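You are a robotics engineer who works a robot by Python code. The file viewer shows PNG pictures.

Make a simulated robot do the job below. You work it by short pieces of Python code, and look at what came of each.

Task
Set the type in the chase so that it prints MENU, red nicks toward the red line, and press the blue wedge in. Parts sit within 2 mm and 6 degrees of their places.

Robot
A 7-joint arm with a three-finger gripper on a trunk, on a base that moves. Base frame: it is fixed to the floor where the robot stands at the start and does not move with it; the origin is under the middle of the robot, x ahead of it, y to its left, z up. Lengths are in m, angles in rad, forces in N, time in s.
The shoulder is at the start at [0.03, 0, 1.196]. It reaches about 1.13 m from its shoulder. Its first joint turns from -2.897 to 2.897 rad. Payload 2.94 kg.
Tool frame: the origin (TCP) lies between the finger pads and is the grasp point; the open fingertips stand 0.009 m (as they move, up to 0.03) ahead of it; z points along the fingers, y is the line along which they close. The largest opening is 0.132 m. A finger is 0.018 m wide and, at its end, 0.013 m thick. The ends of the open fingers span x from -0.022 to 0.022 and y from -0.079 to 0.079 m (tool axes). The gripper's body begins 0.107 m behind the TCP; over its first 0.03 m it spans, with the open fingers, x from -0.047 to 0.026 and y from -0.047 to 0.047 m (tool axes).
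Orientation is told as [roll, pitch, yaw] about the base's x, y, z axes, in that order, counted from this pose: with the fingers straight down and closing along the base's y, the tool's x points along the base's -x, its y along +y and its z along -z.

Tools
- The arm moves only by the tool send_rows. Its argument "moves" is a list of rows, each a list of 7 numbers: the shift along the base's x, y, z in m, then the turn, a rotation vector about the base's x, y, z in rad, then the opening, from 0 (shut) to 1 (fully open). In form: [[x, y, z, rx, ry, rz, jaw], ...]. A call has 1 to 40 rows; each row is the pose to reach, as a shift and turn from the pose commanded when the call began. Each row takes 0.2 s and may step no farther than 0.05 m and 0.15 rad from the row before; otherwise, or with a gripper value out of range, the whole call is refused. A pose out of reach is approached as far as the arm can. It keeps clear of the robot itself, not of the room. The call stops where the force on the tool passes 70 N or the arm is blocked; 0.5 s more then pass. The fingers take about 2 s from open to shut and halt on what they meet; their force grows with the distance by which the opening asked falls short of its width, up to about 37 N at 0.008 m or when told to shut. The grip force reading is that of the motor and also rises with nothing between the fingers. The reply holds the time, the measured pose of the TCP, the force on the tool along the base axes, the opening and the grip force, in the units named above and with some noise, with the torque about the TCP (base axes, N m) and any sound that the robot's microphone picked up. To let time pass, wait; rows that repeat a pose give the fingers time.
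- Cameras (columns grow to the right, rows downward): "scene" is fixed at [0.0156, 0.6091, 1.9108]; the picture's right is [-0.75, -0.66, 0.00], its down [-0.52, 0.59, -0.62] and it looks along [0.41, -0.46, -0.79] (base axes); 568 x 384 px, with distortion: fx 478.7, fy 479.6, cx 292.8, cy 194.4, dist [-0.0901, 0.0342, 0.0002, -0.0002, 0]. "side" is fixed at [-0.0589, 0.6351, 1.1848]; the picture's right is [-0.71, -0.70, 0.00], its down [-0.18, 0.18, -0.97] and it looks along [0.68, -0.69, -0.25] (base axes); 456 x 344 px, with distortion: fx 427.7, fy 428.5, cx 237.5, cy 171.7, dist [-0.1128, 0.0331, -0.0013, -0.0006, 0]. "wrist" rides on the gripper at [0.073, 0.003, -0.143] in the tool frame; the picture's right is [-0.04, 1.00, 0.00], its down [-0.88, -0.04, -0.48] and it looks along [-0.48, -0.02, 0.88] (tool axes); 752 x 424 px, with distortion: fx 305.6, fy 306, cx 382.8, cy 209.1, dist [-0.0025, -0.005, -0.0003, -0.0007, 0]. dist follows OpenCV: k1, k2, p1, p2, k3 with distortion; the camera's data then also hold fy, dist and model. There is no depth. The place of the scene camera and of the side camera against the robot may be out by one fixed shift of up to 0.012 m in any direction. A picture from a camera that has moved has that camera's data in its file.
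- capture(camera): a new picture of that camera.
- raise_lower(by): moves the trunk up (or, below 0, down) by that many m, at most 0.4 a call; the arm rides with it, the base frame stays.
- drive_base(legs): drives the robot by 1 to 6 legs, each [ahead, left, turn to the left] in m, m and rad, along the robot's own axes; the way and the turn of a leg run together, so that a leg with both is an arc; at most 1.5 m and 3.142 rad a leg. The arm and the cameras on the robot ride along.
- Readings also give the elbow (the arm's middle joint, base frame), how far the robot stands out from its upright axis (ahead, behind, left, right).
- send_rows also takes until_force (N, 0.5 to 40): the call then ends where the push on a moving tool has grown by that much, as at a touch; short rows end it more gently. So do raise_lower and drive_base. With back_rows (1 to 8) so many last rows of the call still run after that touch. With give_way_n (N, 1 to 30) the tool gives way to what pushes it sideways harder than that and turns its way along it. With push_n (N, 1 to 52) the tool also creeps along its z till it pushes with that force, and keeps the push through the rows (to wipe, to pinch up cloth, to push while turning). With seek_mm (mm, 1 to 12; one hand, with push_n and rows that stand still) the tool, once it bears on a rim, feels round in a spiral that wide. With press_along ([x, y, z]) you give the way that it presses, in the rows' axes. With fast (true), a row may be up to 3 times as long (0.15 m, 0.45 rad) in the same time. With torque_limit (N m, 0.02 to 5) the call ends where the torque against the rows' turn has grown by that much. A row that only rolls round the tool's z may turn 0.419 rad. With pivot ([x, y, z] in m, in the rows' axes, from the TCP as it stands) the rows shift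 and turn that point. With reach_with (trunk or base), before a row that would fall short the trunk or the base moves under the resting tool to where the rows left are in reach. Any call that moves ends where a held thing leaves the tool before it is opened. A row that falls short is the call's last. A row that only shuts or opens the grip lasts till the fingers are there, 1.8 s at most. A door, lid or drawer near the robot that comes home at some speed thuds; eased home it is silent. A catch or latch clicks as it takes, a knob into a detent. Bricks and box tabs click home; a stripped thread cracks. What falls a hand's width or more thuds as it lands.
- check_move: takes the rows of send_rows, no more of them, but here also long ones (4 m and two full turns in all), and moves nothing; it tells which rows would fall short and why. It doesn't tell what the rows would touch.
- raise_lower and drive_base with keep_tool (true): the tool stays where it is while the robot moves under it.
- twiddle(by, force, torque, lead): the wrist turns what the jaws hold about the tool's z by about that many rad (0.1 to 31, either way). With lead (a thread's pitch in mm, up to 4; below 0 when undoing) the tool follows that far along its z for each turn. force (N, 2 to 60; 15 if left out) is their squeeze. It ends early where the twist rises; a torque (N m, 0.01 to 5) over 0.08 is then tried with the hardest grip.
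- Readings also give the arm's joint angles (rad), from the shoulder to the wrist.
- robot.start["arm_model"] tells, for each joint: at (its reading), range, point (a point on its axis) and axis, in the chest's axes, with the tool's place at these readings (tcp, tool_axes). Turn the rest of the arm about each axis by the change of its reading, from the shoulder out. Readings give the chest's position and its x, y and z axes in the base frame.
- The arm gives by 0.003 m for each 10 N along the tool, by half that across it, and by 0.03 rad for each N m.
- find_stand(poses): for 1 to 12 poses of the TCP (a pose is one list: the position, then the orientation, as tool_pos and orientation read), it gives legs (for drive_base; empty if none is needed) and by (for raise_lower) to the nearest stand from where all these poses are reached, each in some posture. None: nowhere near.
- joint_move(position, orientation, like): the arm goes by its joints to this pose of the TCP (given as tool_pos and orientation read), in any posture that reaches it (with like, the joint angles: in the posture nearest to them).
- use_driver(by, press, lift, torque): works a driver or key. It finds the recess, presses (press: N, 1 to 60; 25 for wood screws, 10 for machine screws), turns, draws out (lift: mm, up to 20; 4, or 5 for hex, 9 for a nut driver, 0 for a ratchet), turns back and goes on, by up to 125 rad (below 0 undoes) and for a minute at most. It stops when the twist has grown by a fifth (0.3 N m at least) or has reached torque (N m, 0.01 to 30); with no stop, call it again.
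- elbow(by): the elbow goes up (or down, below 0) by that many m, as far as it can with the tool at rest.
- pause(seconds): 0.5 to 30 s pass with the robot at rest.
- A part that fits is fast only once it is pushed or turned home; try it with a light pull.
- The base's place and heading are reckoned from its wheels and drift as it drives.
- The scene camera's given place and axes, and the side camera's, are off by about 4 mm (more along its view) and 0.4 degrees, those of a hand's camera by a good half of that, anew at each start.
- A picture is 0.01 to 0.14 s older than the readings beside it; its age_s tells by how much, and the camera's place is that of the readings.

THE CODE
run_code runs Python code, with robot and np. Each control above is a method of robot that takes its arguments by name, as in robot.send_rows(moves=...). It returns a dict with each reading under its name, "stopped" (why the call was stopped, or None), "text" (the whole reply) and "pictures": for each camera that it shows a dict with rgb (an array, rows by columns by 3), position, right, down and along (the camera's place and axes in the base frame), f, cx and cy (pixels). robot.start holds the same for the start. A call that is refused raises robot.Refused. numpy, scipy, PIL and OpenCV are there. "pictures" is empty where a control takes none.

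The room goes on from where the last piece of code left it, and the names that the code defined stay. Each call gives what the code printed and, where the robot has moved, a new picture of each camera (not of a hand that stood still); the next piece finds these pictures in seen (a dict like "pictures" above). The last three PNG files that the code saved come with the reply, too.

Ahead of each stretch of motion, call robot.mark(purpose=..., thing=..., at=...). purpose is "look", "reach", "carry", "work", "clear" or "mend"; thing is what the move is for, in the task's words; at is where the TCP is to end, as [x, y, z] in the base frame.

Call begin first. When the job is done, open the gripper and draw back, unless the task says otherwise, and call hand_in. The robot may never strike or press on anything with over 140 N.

Request:
begin()

```text
The code runs in /workdir/runs/start0.
clock: 0.0
tool_pos: [0.4531, -0.2238, 1.0907]
orientation: [0.001, 0.002, 0.001]
force: [-0.4, -0.4, -0.4]
torque: [0.01, 0.04, -0.02]
finger_gap: 0.1321
grip_force: 0.0
joint angles: [0.506, -0.007, 0.403, 1.901, 0.009, 0.831, -0.511]
elbow: [0.1383, -0.0633, 1.6101]
trunk travel left (down, up): [-0.259, 0.281]
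robot x, y, heading: [0.0047, -0.0013, 0.002]
stands out: [0.519, 0.269, 0.273, 0.312]
chest position: [0.0194, -0.0005, 1.1955]
chest axes: [[0.9999, 0.0, -0.0163], [0.0, 1.0, 0.0005], [0.0163, -0.0005, 0.9999]]
at 0 s; pictures: scene, wrist, side
```

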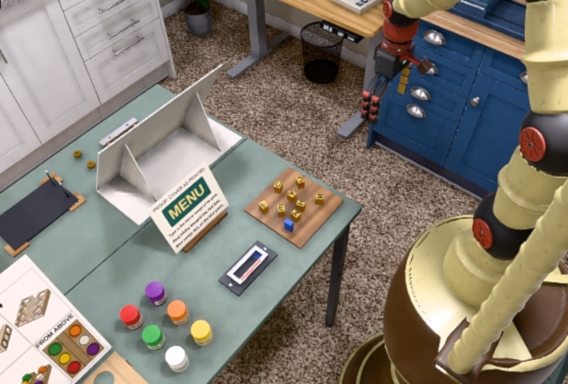

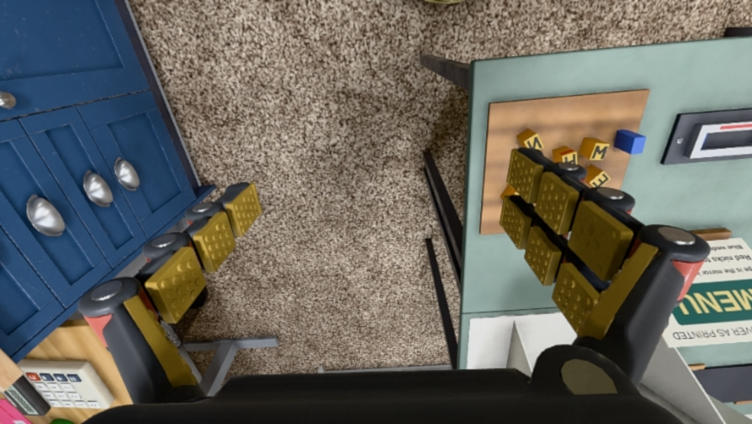

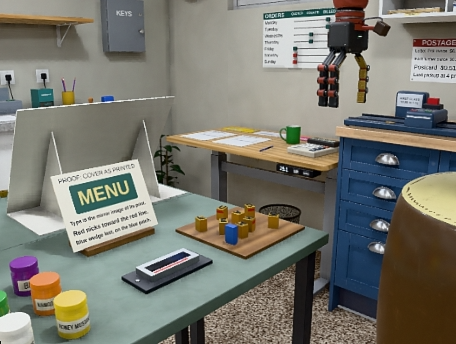

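```python
import cv2
from PIL import Image
print(robot.start.keys())
P=robot.start['pictures']
for k,v in P.items():
    print(k,{a:(b if a!='rgb' else b.shape) for a,b in v.items()})
print(robot.start['arm_model'])
def crop(p,x0,y0,x1,y1,s,name):
    im=p['rgb'][y0:y1,x0:x1]
    im=cv2.resize(im,None,fx=s,fy=s,interpolation=cv2.INTER_CUBIC)
    Image.fromarray(im).save(name)
crop(P['scene'],140,150,370,310,5,'a.png')
crop(P['side'],50,150,330,310,4,'b.png')
crop(P['wrist'],470,70,752,260,4,'c.png')
```

```text
dict_keys(['stopped', 'text', 'clock', 'tool_pos', 'orientation', 'force', 'torque', 'finger_gap', 'grip_force', 'joint angles', 'elbow', 'trunk travel left (down, up)', 'robot x, y, heading', 'stands out', 'chest position', 'chest axes', 'pictures', 'arm_model'])
scene {'position': array([0.0156, 0.6091, 1.9108]), 'right': array([-0.7495, -0.662 ,  0.    ]), 'down': array([-0.5217,  0.5906, -0.6156]), 'along': array([ 0.4076, -0.4614, -0.788 ]), 'f': 478.7, 'cx': 292.8, 'cy': 194.4, 'fy': 479.6, 'dist': array([-0.0901,  0.0342,  0.0002, -0.0002,  0.    ]), 'model': 'radial', 'age_s': 0.114, 'rgb': (384, 568, 3)}
wrist {'position': array([ 0.3804, -0.22  ,  1.2325]), 'right': array([ 0.0436,  0.9991, -0.0018]), 'down': array([ 0.8796, -0.0375,  0.4742]), 'along': array([ 0.4737, -0.0223, -0.8804]), 'f': 305.6, 'cx': 382.8, 'cy': 209.1, 'fy': 306.0, 'dist': array([-0.0025, -0.005 , -0.0003, -0.0007,  0.    ]), 'model': 'radial', 'age_s': 0.101, 'rgb': (424, 752, 3)}
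side {'position': array([-0.0589,  0.6351,  1.1848]), 'right': array([-0.7115, -0.7027,  0.    ]), 'down': array([-0.1754,  0.1776, -0.9684]), 'along': array([ 0.6804, -0.689 , -0.2496]), 'f': 427.7, 'cx': 237.5, 'cy': 171.7, 'fy': 428.5, 'dist': array([-0.1128,  0.0331, -0.0013, -0.0006,  0.    ]), 'model': 'radial', 'age_s': 0.118, 'rgb': (344, 456, 3)}
{'at': [0.5058, -0.00785, 0.40404, 1.90136, 0.00855, 0.83043, -0.51138], 'range': [[-2.86234, 2.86234], [-1.46608, 2.05949], [-0.45379, 1.65806], [0.03491, 2.56563], [-2.86234, 2.86234], [-2.00713, 2.00713], [-3.00197, 3.00197]], 'point': [[0.0134, 0.0005, -0.1779], [0.0105, 0.0006, 0.0001], [0.0054, 0.0016, 0.2236], [0.1113, -0.0587, 0.4156], [0.2227, -0.12, 0.3608], [0.4092, -0.2217, 0.1773], [0.4114, -0.2218, 0.1073]], 'axis': [[0.0163, -0.0005, -0.9999], [0.4844, 0.8748, 0.0074], [0.4844, 0.8748, 0.0074], [0.4844, 0.8748, 0.0074], [0.6645, -0.3624, -0.6535], [0.4893, 0.872, 0.0139], [0.0313, -0.0016, -0.9995]], 'slides': [False, False, False, False, False, False, False], 'tcp': [0.4176, -0.2221, -0.0906], 'tool_axes': [[-0.9995, 0.0001, -0.0313], [0.0002, 1.0, -0.0016], [0.0313, -0.0016, -0.9995]]}
at 0 s; pictures: a.png, b.png, c.png
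```

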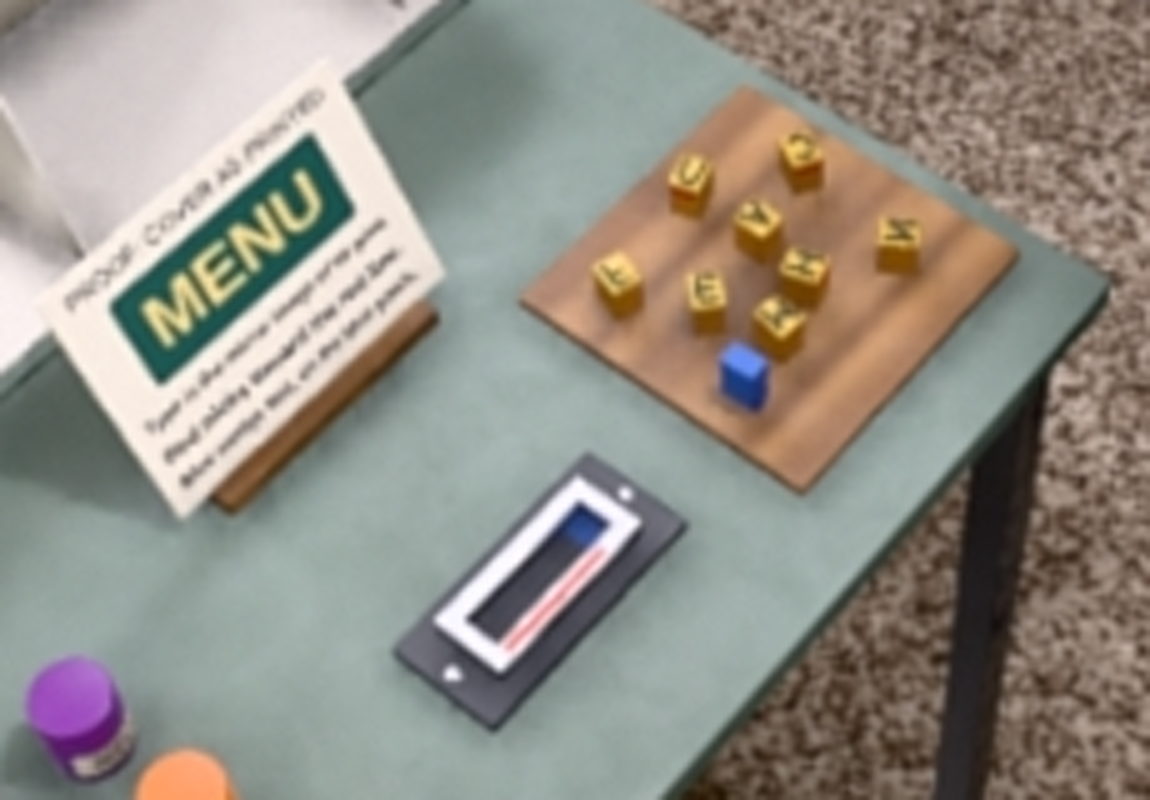

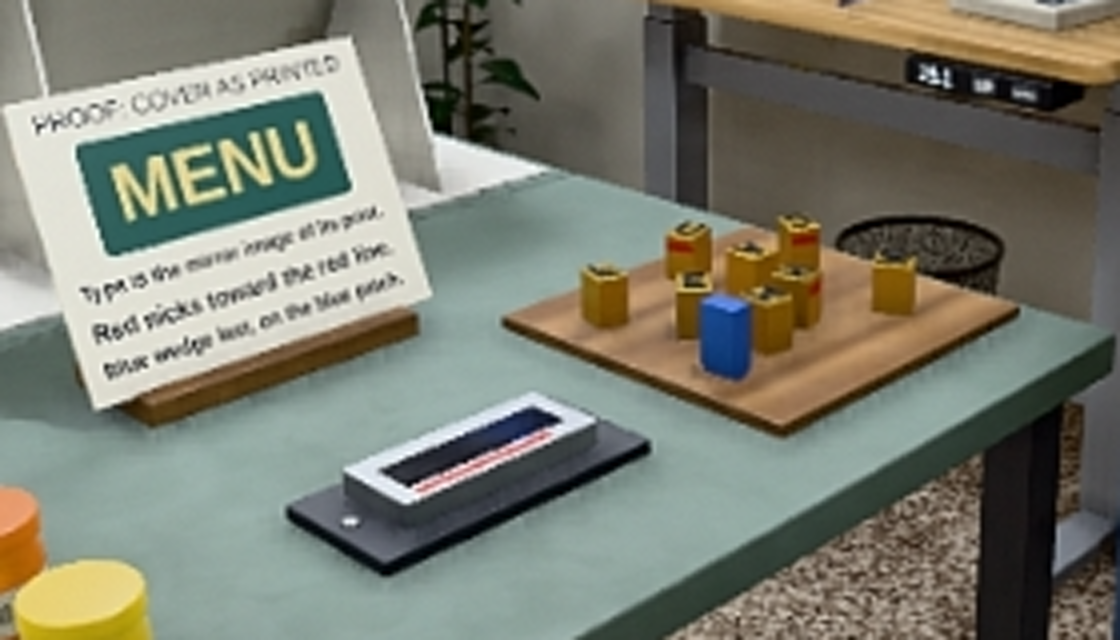

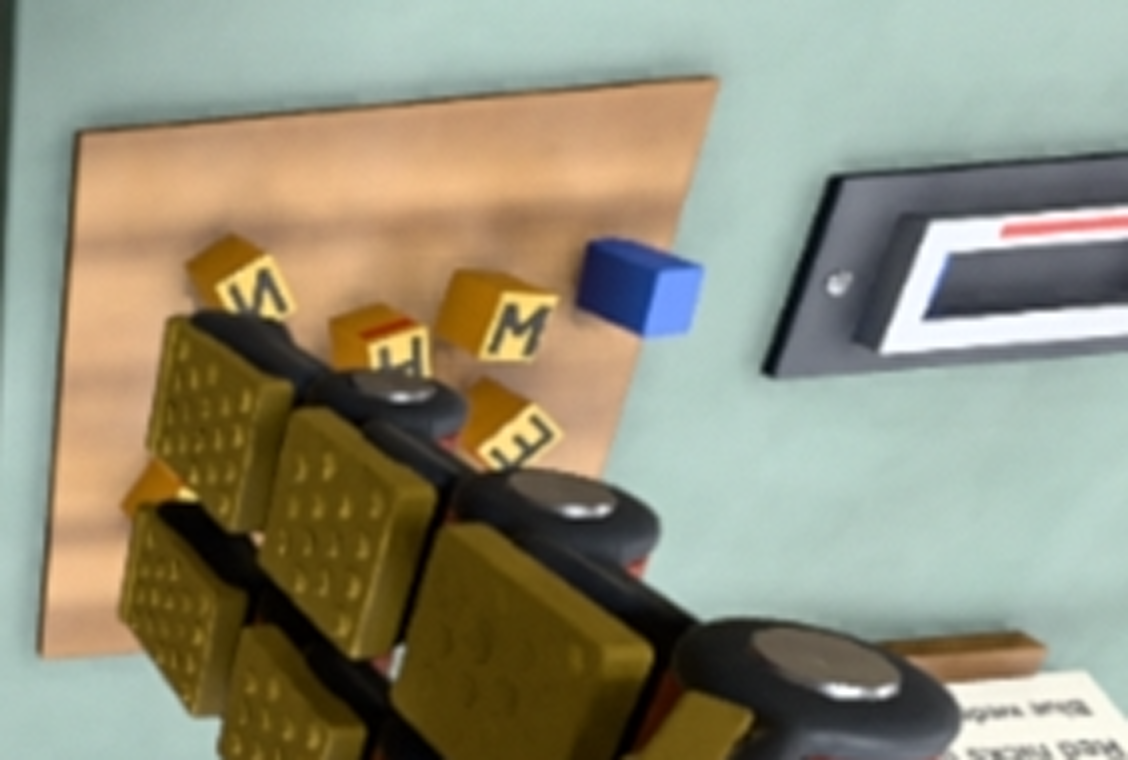

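```python
def avgcap(cam,n=6):
    ps=[robot.capture(camera=cam)['pictures'][cam] for i in range(n)]
    p=dict(ps[-1]); p['rgb']=np.clip(np.mean([q['rgb'].astype(float) for q in ps],0)+.5,0,255).astype(np.uint8)
    for k in ['position','right','down','along']:
        p[k]=np.mean([q[k] for q in ps],0)
    return p
def Kof(p): return np.array([[p['f'],0,p['cx']],[0,p['fy'],p['cy']],[0,0,1.]])
def Rof(p):
    R=np.array([p['right'],p['down'],p['along']]); u,s,vt=np.linalg.svd(R); return u@vt
def ray(p,uv):
    x=cv2.undistortPoints(np.array([[uv]],float),Kof(p),np.array(p['dist'],float))[0,0]
    d=Rof(p).T@np.array([x[0],x[1],1]); return np.array(p['position'],float),d/np.linalg.norm(d)
def onz(p,uv,z):
    o,d=ray(p,uv); return o+d*(z-o[2])/d[2]
def proj(p,X):
    X=np.atleast_2d(np.array(X,float)); c=(X-p['position'])@Rof(p).T
    return cv2.projectPoints(c,np.zeros(3),np.zeros(3),Kof(p),np.array(p['dist'],float))[0][:,0]
def tri(obs):
    A=np.zeros((3,3));b=np.zeros(3)
    for p,uv in obs:
        o,d=ray(p,uv);M=np.eye(3)-np.outer(d,d);A+=M;b+=M@o
    X=np.linalg.solve(A,b)
    return X,[np.round(proj(p,X)[0]-uv,1) for p,uv in obs]
S0=avgcap('scene');D0=avgcap('side');W0=avgcap('wrist')
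crop(S0,235,160,350,255,10,'a.png')
crop(D0,165,190,315,270,8,'b.png')
crop(S0,210,235,290,305,12,'c.png')
print(robot.capture(camera='wrist')['text'])
f=lambda x,y,x0,y0,s:((x+.5)/s-.5+x0,(y+.5)/s-.5+y0)
for nm,a,b,c in [('board near-left',(803,491),(783,430),(718,76)),('board near-right',(1018,255),(1019,309),(78,132)),('board far right',(746,86),(762,226),(42,657)),('chase top near right',(641,522),(597,421),(928,219)),('chase top far right',(579,476),(537,392),(879,353))]:
    print(nm,tri([(S0,f(*a,140,150,5)),(D0,f(*b,50,150,4)),(W0,f(*c,470,70,4))]))
```

```text
taken
board near-left (array([0.44136107, 0.10301299, 0.83402209]), [array([-1.3,  0.7]), array([ 1.7, -1. ]), array([-1. ,  0.2])])
board near-right (array([ 0.45009004, -0.09302233,  0.83632852]), [array([-1.,  1.]), array([ 1.1, -1. ]), array([-1.2,  0.5])])
board far right (array([ 0.64319266, -0.08460322,  0.83976562]), [array([0.3, 1.3]), array([-0.1, -0.8]), array([-1. ,  1.3])])
chase top near right (array([0.48607188, 0.17735871, 0.84692056]), [array([-1. ,  0.6]), array([ 2.1, -0.1]), array([0.2, 1.3])])
chase top far right (array([0.52898601, 0.17869819, 0.84796499]), [array([-0.9,  0.5]), array([ 1.6, -0.2]), array([0. , 0.7])])
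at 0 s; pictures: a.png, b.png, c.png
```

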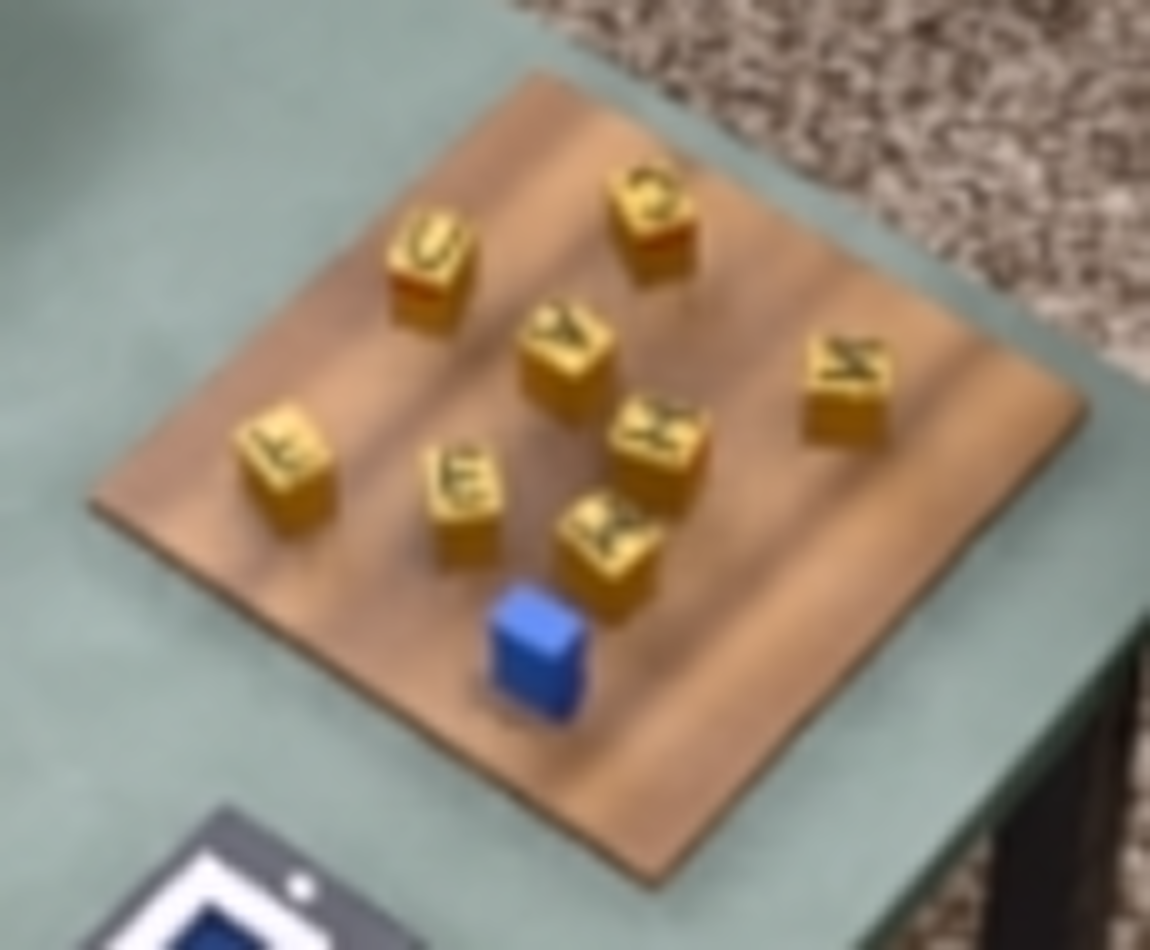

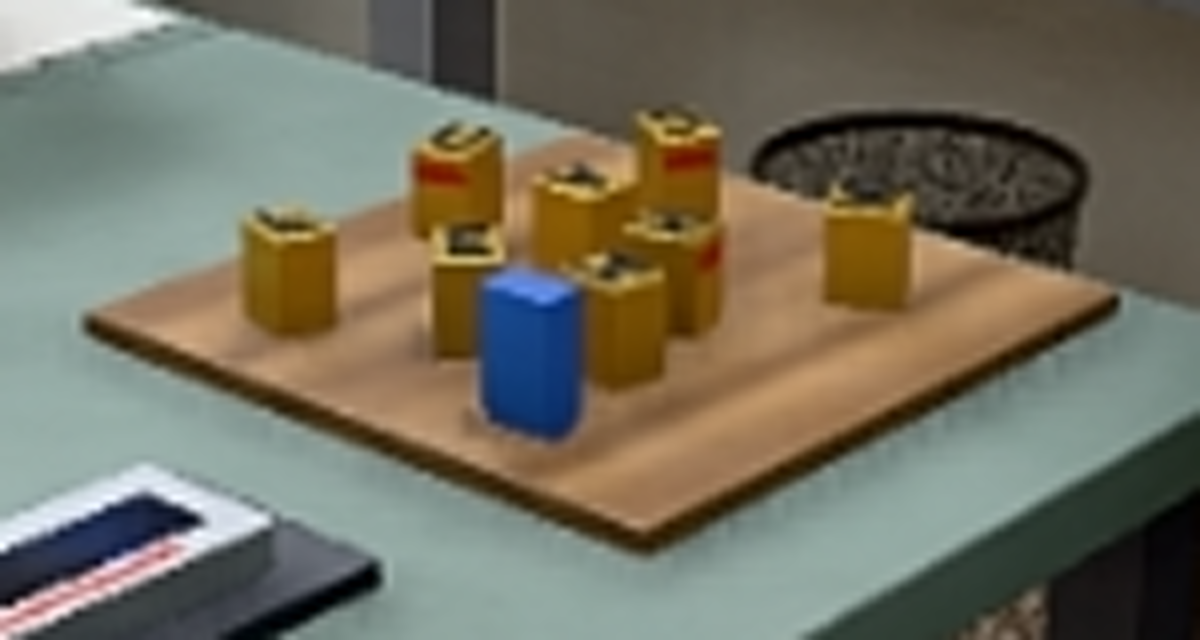

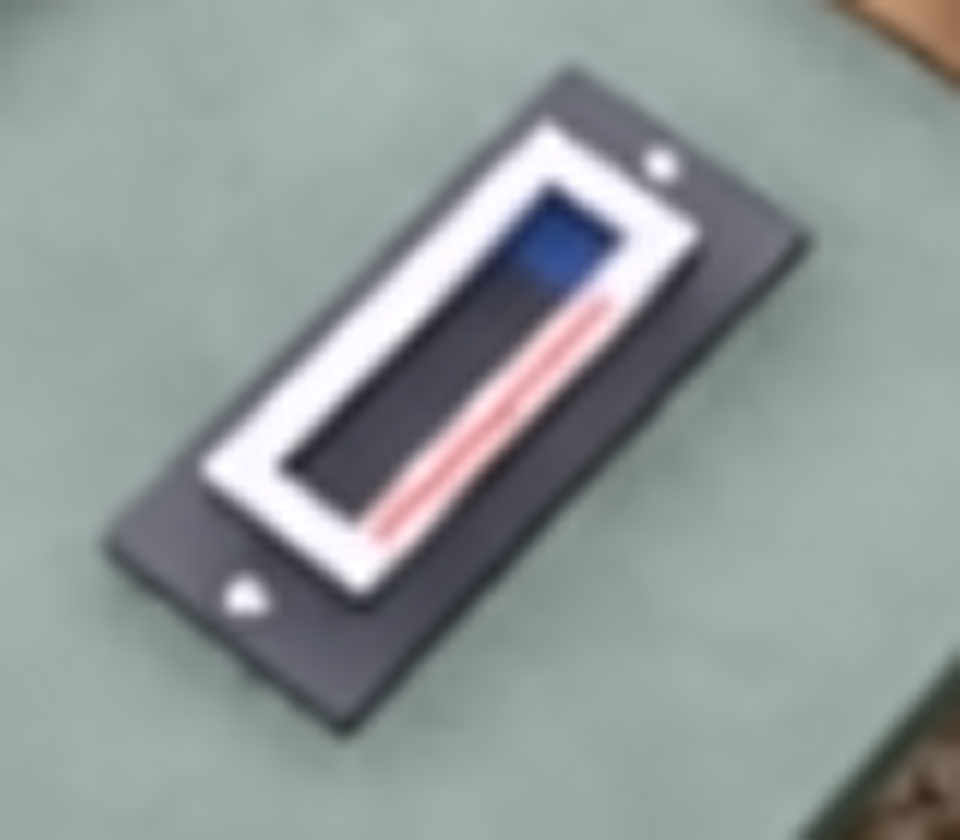

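```python
pcs={'U':((432,245),(457,138)),'C':((652,198),(678,125)),'A':((565,335),(585,180)),'N':((848,365),(868,195)),'H':((658,430),(675,222)),'F':((282,447),(290,222)),'E':((463,482),(468,243)),'M':((610,533),(615,268)),'wedge':((538,618),(531,284))}
wr={'M':(519,327),'wedge':(671,300),'N':(258,297),'E':(520,441)}
for k,(a,b) in pcs.items():
    o=[(S0,f(*a,235,160,10)),(D0,f(*b,165,190,8))]
    print(k,np.round(tri(o)[0],4),end=' ')
    if k in wr: print(tri(o+[(W0,f(*wr[k],470,70,4))]))
    else: print()
def ortho(p,z,x0,x1,y0,y1,res=0.00025,grid=0.01):
    # up = +x, left = +y
    xs=np.arange(x1,x0,-res);ys=np.arange(y1,y0,-res)
    X,Y=np.meshgrid(xs,ys,indexing='ij')
    uv=proj(p,np.stack([X.ravel(),Y.ravel(),np.full(X.size,z)],1)).reshape(*X.shape,2).astype(np.float32)
    im=cv2.remap(p['rgb'],uv[...,0],uv[...,1],cv2.INTER_CUBIC)
    if grid:
        for x in np.arange(np.ceil(x0/grid)*grid,x1,grid):
            r=int(round((x1-x)/res));cv2.line(im,(0,r),(10,r),(255,255,255),1);cv2.putText(im,'%.2f'%x,(12,r+4),0,0.35,(255,255,255),1)
        for y in np.arange(np.ceil(y0/grid)*grid,y1,grid):
            c=int(round((y1-y)/res));cv2.line(im,(c,0),(c,10),(255,255,255),1);cv2.putText(im,'%.2f'%y,(c-14,22),0,0.35,(255,255,255),1)
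    return im
Image.fromarray(ortho(S0,0.862,0.43,0.66,-0.11,0.13)).save('a.png')
Image.fromarray(ortho(W0,0.862,0.43,0.66,-0.11,0.13)).save('b.png')
Image.fromarray(ortho(S0,0.847,0.43,0.70,0.12,0.36)).save('c.png')
for c in [(549,184),(622,238),(356,526),(278,465)]:
    print(onz(S0,f(*c,210,235,12),0.847))
for nm,a,b in [('card TL',(35,297),(3,104)),('card TR',(331,57),(350,36)),('card BR',(444,275),(431,297)),('card BL',(181,520),(93,409))]:
    print(nm,tri([(S0,f(*a,140,150,5)),(D0,f(*b,50,150,4))]))
```

```text
U [ 0.6159 -0.0014  0.8632] 
C [ 0.5813 -0.0566  0.8619] 
A [ 0.5665 -0.0028  0.8626] 
N [ 0.5005 -0.0461  0.8638] (array([ 0.49636941, -0.04163806,  0.86747149]), [array([-1.,  1.]), array([ 1.6, -0.7]), array([-0.7,  1.4])])
H [0.525  0.0052 0.8633] 
F [0.5978 0.0779 0.8635] 
E [0.5534 0.0539 0.863 ] (array([0.55014883, 0.05592709, 0.86456696]), [array([-0.7,  0.9]), array([ 1.8, -0.2]), array([0., 2.])])
M [0.5122 0.0407 0.8636] (array([0.50958813, 0.04284348, 0.86558741]), [array([-1. ,  0.7]), array([ 1.8, -0.4]), array([-0.3,  1.1])])
wedge [0.5042 0.0787 0.8721] (array([0.5009499 , 0.08090949, 0.87414263]), [array([-0.9,  0.9]), array([ 2. , -0.3]), array([-0.2,  1.9])])
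[0.51812908 0.186948   0.847     ]
[0.49700544 0.18624187 0.847     ]
[0.49051788 0.27291947 0.847     ]
[0.51286671 0.27371151 0.847     ]
card TL (array([0.7357892 , 0.3346536 , 0.97812191]), [array([-1. ,  0.4]), array([ 1.4, -0.2])])
card TR (array([0.74483287, 0.13350131, 0.97738859]), [array([-1.3,  0.3]), array([ 1.6, -0.1])])
card BR (array([0.68230662, 0.13118022, 0.839868  ]), [array([-1.2,  0.3]), array([ 1.5, -0.2])])
card BL (array([0.66780897, 0.33413623, 0.84317213]), [array([-1.2,  0.5]), array([ 1.8, -0.3])])
at 0 s; pictures: a.png, b.png, c.png
```

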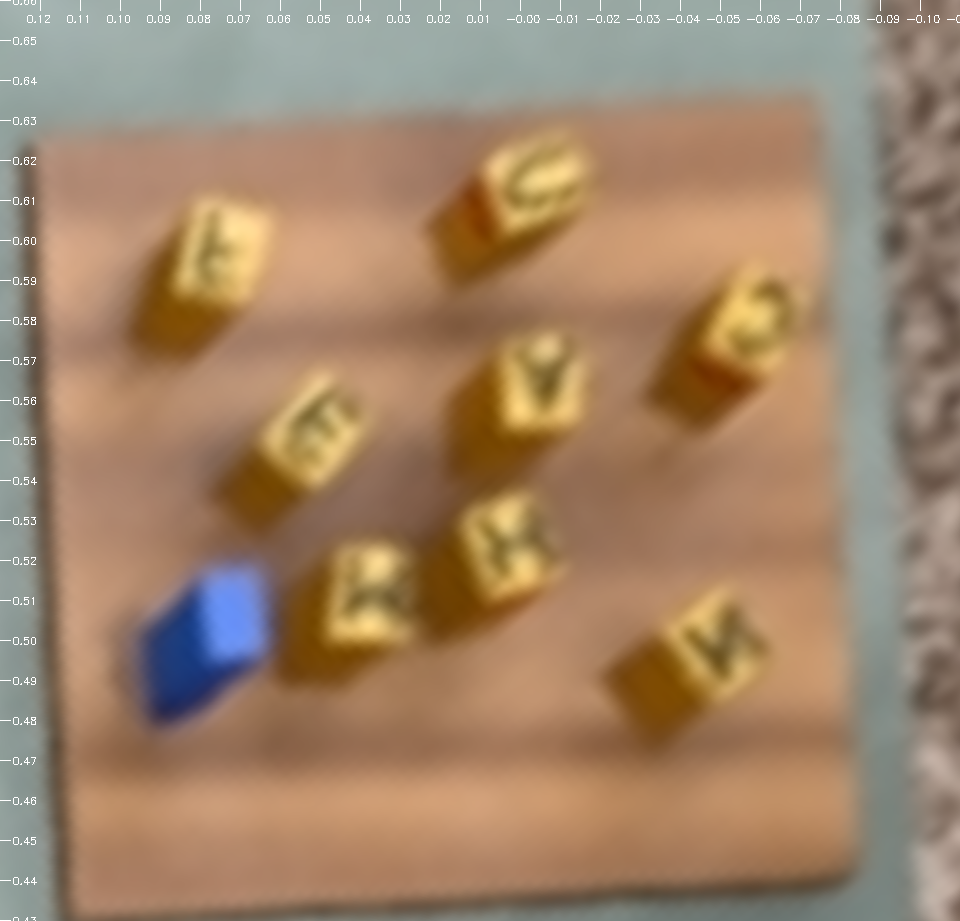

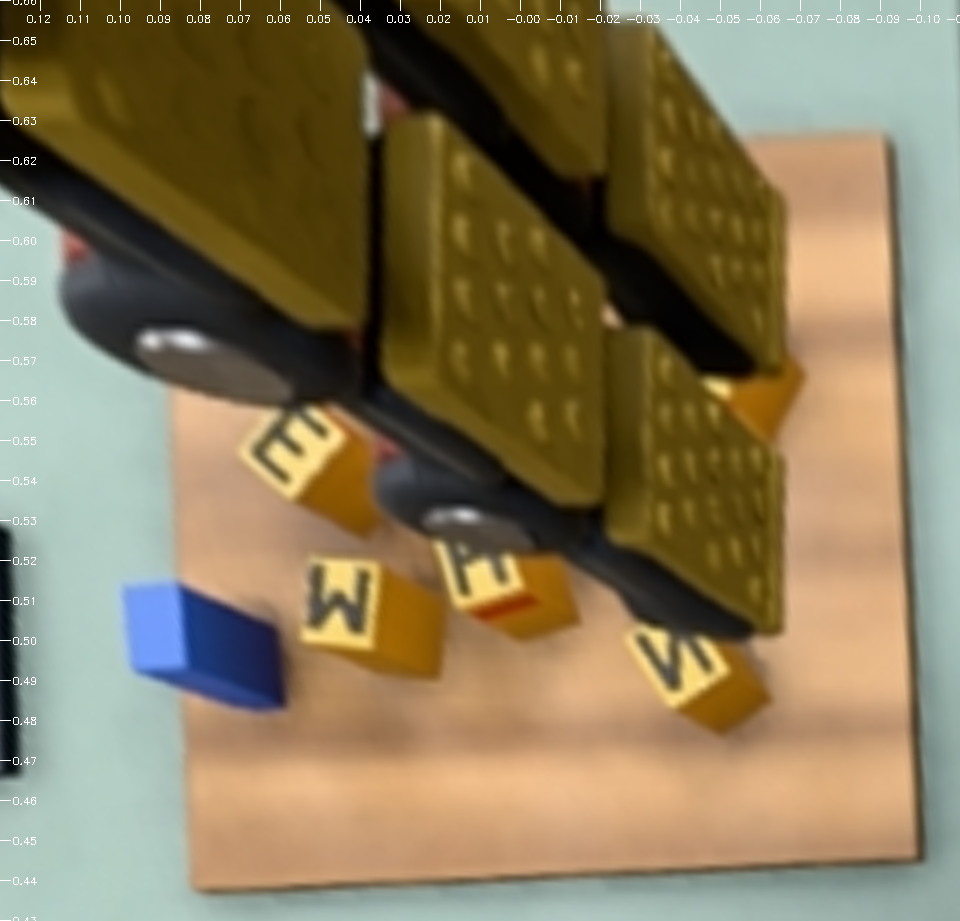

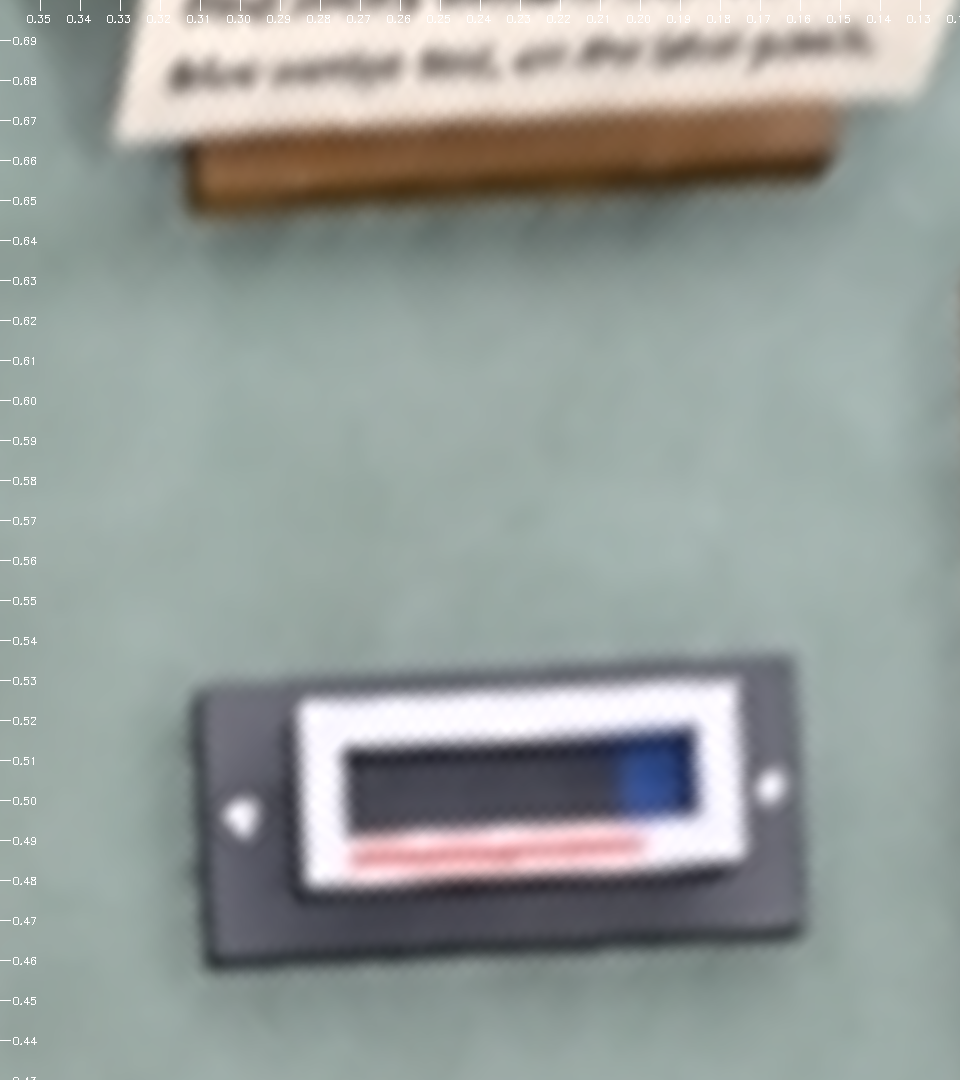

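```python
from scipy.spatial.transform import Rotation as Rot
R0=np.diag([-1.,1,-1])
def toolR(o): return Rot.from_euler('xyz',o).as_matrix()@R0
cmd={'p':np.array([0.4531,-0.2238,1.0907]),'yaw':0.0,'jaw':1.0}
def show(r):
    print({k:r.get(k) for k in ['stopped','clock','tool_pos','orientation','force','torque','finger_gap','grip_force']})
    for l in r['text'].split('\n'):
        if l.split(':')[0] not in ['clock','tool_pos','orientation','force','torque','finger_gap','grip_force','elbow','stands out','chest axes','chest position']: print('  ',l)
def mkrows(fn,vmax=0.035,wmax=0.135,nmin=3):
    # fn(s) -> [x,y,z,yaw,jaw], s in 0..1 ; eased in and out
    ss=np.linspace(0,1,801);Q=np.array([fn(s) for s in ss])
    c=np.maximum(np.linalg.norm(np.diff(Q[:,:3],axis=0),axis=1)/vmax,np.abs(np.diff(Q[:,3]))/wmax)+1e-9
    C=np.r_[0,np.cumsum(c)]
    n=max(nmin,int(np.ceil(C[-1]+2)))
    w=np.ones(n)
    for i,a in enumerate([0.33,0.67]):
        w[i]=min(w[i],a);w[-1-i]=min(w[-1-i],a)
    t=np.cumsum(w)/w.sum()*C[-1]
    q=np.stack([np.interp(t,C,Q[:,j]) for j in range(5)],1)
    return q
def rel(q): return [[*(map(float,a[:3]-cmd['p'])),0.,0.,float(a[3]-cmd['yaw']),float(np.clip(a[4],0,1))] for a in np.array(q)]
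def send(q,**kw):
    q=np.array(q,float)
    r=robot.send_rows(moves=rel(q),**kw)
    cmd['p']=q[-1,:3].copy();cmd['yaw']=q[-1,3];cmd['jaw']=q[-1,4]
    if r['stopped']: cmd['p']=np.array(r['tool_pos'])
    show(r);return r
def cur(): return np.r_[cmd['p'],cmd['yaw'],cmd['jaw']]
def line(p,yaw=None,jaw=None,**kw):
    a=cur();b=np.r_[p,cmd['yaw'] if yaw is None else yaw,cmd['jaw'] if jaw is None else jaw]
    return mkrows(lambda s:a+(b-a)*s,**kw)
print(robot.capture(camera='wrist').keys())
q=line([0.575,-0.025,0.975],np.radians(27),0.29)
print(robot.check_move(moves=rel(q))['text'])
robot.mark(purpose='reach',thing='type U',at=[0.575,-0.025,0.975])
r=send(q)
W1=avgcap('wrist');D1=avgcap('side');S1=avgcap('scene');r1=r
crop(W1,200,0,752,330,2.5,'a.png')
crop(D1,165,110,315,270,6,'b.png')
```

```text
dict_keys(['stopped', 'text', 'taken', 'pictures'])
every row is in reach
{'stopped': None, 'clock': 3.1, 'tool_pos': [0.5752, -0.0237, 0.9759], 'orientation': [0.002, 0.004, 0.47], 'force': [0.3, 0.8, 0.4], 'torque': [-0.03, 0.02, 0.0], 'finger_gap': 0.039, 'grip_force': 0.0}
   joint angles: [0.049, 0.248, 0.485, 1.738, 0.0, 0.656, -0.518]
   joints allow a turn about the tool's z of: [3.491, -2.443]
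   trunk travel left (down, up): [-0.259, 0.281]
   robot x, y, heading: [0.0047, -0.0013, 0.002]
at 3 s; pictures: scene, wrist, side, a.png, b.png
```

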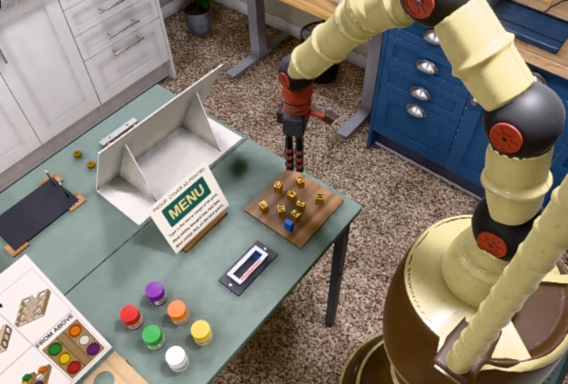

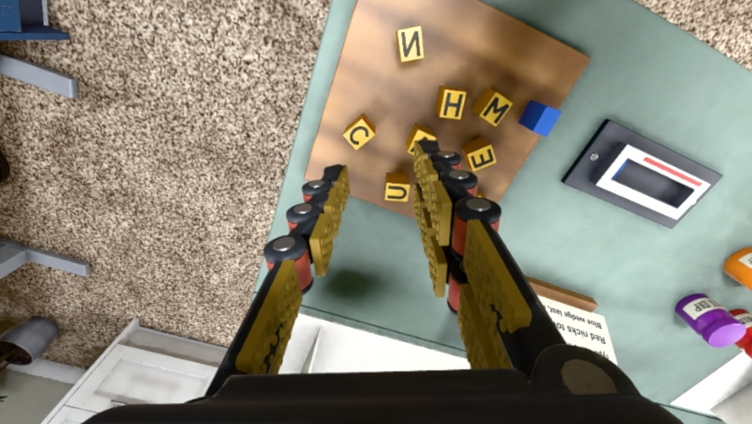

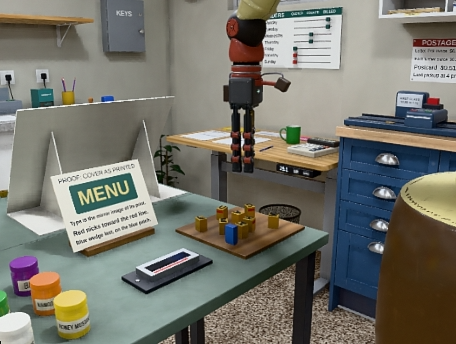

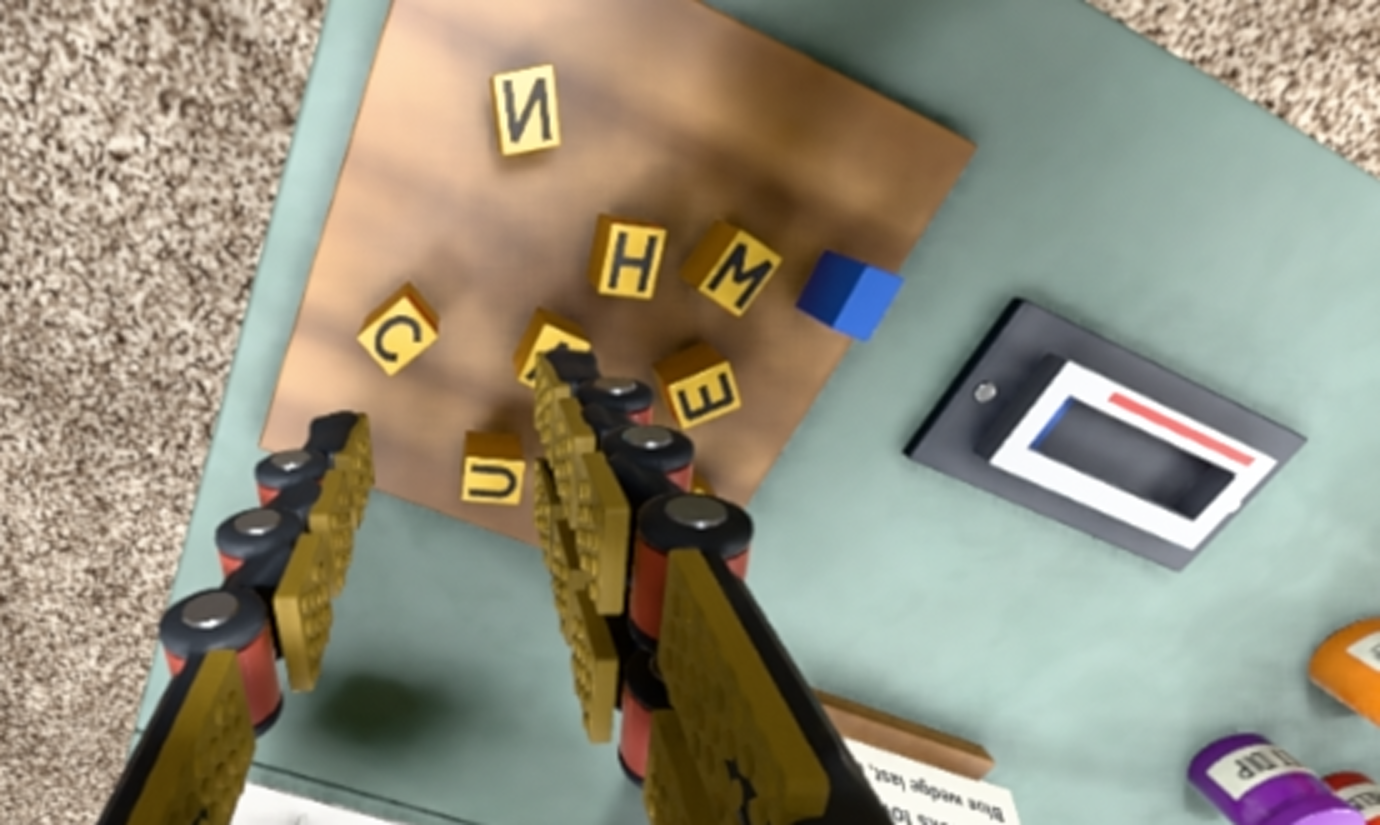

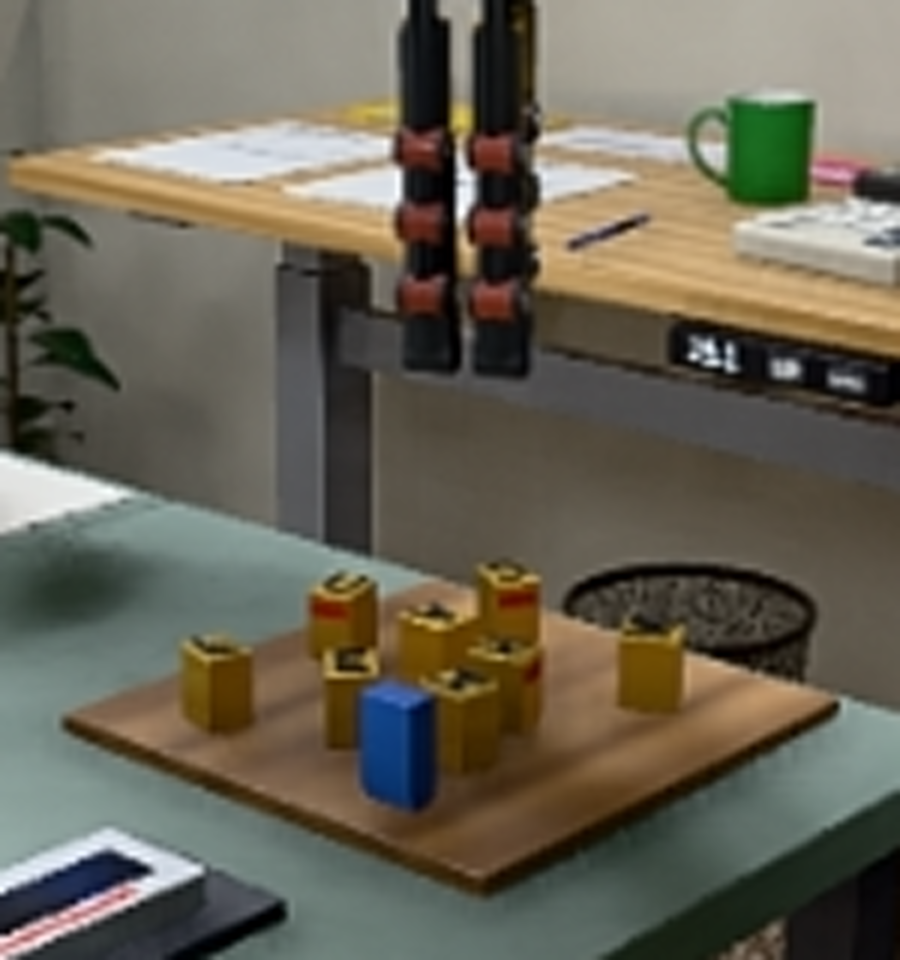

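```python
for i in range(4):
    p=robot.capture(camera='wrist')['pictures']['wrist'];print(p['position'],p['right'],p['along'])
crop(W1,330,10,580,220,5,'a.png')
crop(W1,550,105,735,240,7,'b.png')
crop(W1,290,125,490,305,6,'c.png')
g=lambda x,y:f(x,y,200,0,2.5)
h=lambda x,y:f(x,y,470,70,4)
for nm,a,b in [('board near-left',(976,147),(718,76)),('board far right',(260,445),(42,657)),('chase top near right',(1069,361),(928,219)),('chase top far right',(989,460),(879,353)),('M',(739,273),(519,327)),('wedge',(867,303),(671,300))]:
    print(nm,tri([(W1,g(*a)),(W0,h(*b))]))
```

```text
[ 0.5079 -0.0558  1.1173] [-4.129e-01  9.107e-01  1.000e-04] [ 0.4317  0.1958 -0.8806]
[ 0.5079 -0.0558  1.1173] [-4.129e-01  9.107e-01  1.000e-04] [ 0.4317  0.1958 -0.8806]
[ 0.5079 -0.0558  1.1173] [-4.129e-01  9.107e-01  1.000e-04] [ 0.4317  0.1958 -0.8806]
[ 0.5079 -0.0558  1.1173] [-4.129e-01  9.107e-01  1.000e-04] [ 0.4317  0.1958 -0.8806]
board near-left (array([0.44285144, 0.11221526, 0.82385092]), [array([ 0.3, -0. ]), array([-0.2,  0.1])])
board far right (array([ 0.64902287, -0.07955152,  0.82857004]), [array([ 0.4, -0.4]), array([-0.1,  0.4])])
chase top near right (array([0.48738439, 0.18818464, 0.83565611]), [array([-0.2, -0. ]), array([ 0.2, -0. ])])
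chase top far right (array([0.53086505, 0.18540318, 0.84076649]), [array([0.3, 0. ]), array([-0.3,  0. ])])
M (array([0.51158792, 0.04841455, 0.85693988]), [array([ 0.9, -0.2]), array([-0.6,  0.3])])
wedge (array([0.50234136, 0.08931754, 0.86311178]), [array([ 0.3, -0. ]), array([-0.2,  0.1])])
at 3 s; pictures: a.png, b.png, c.png
```

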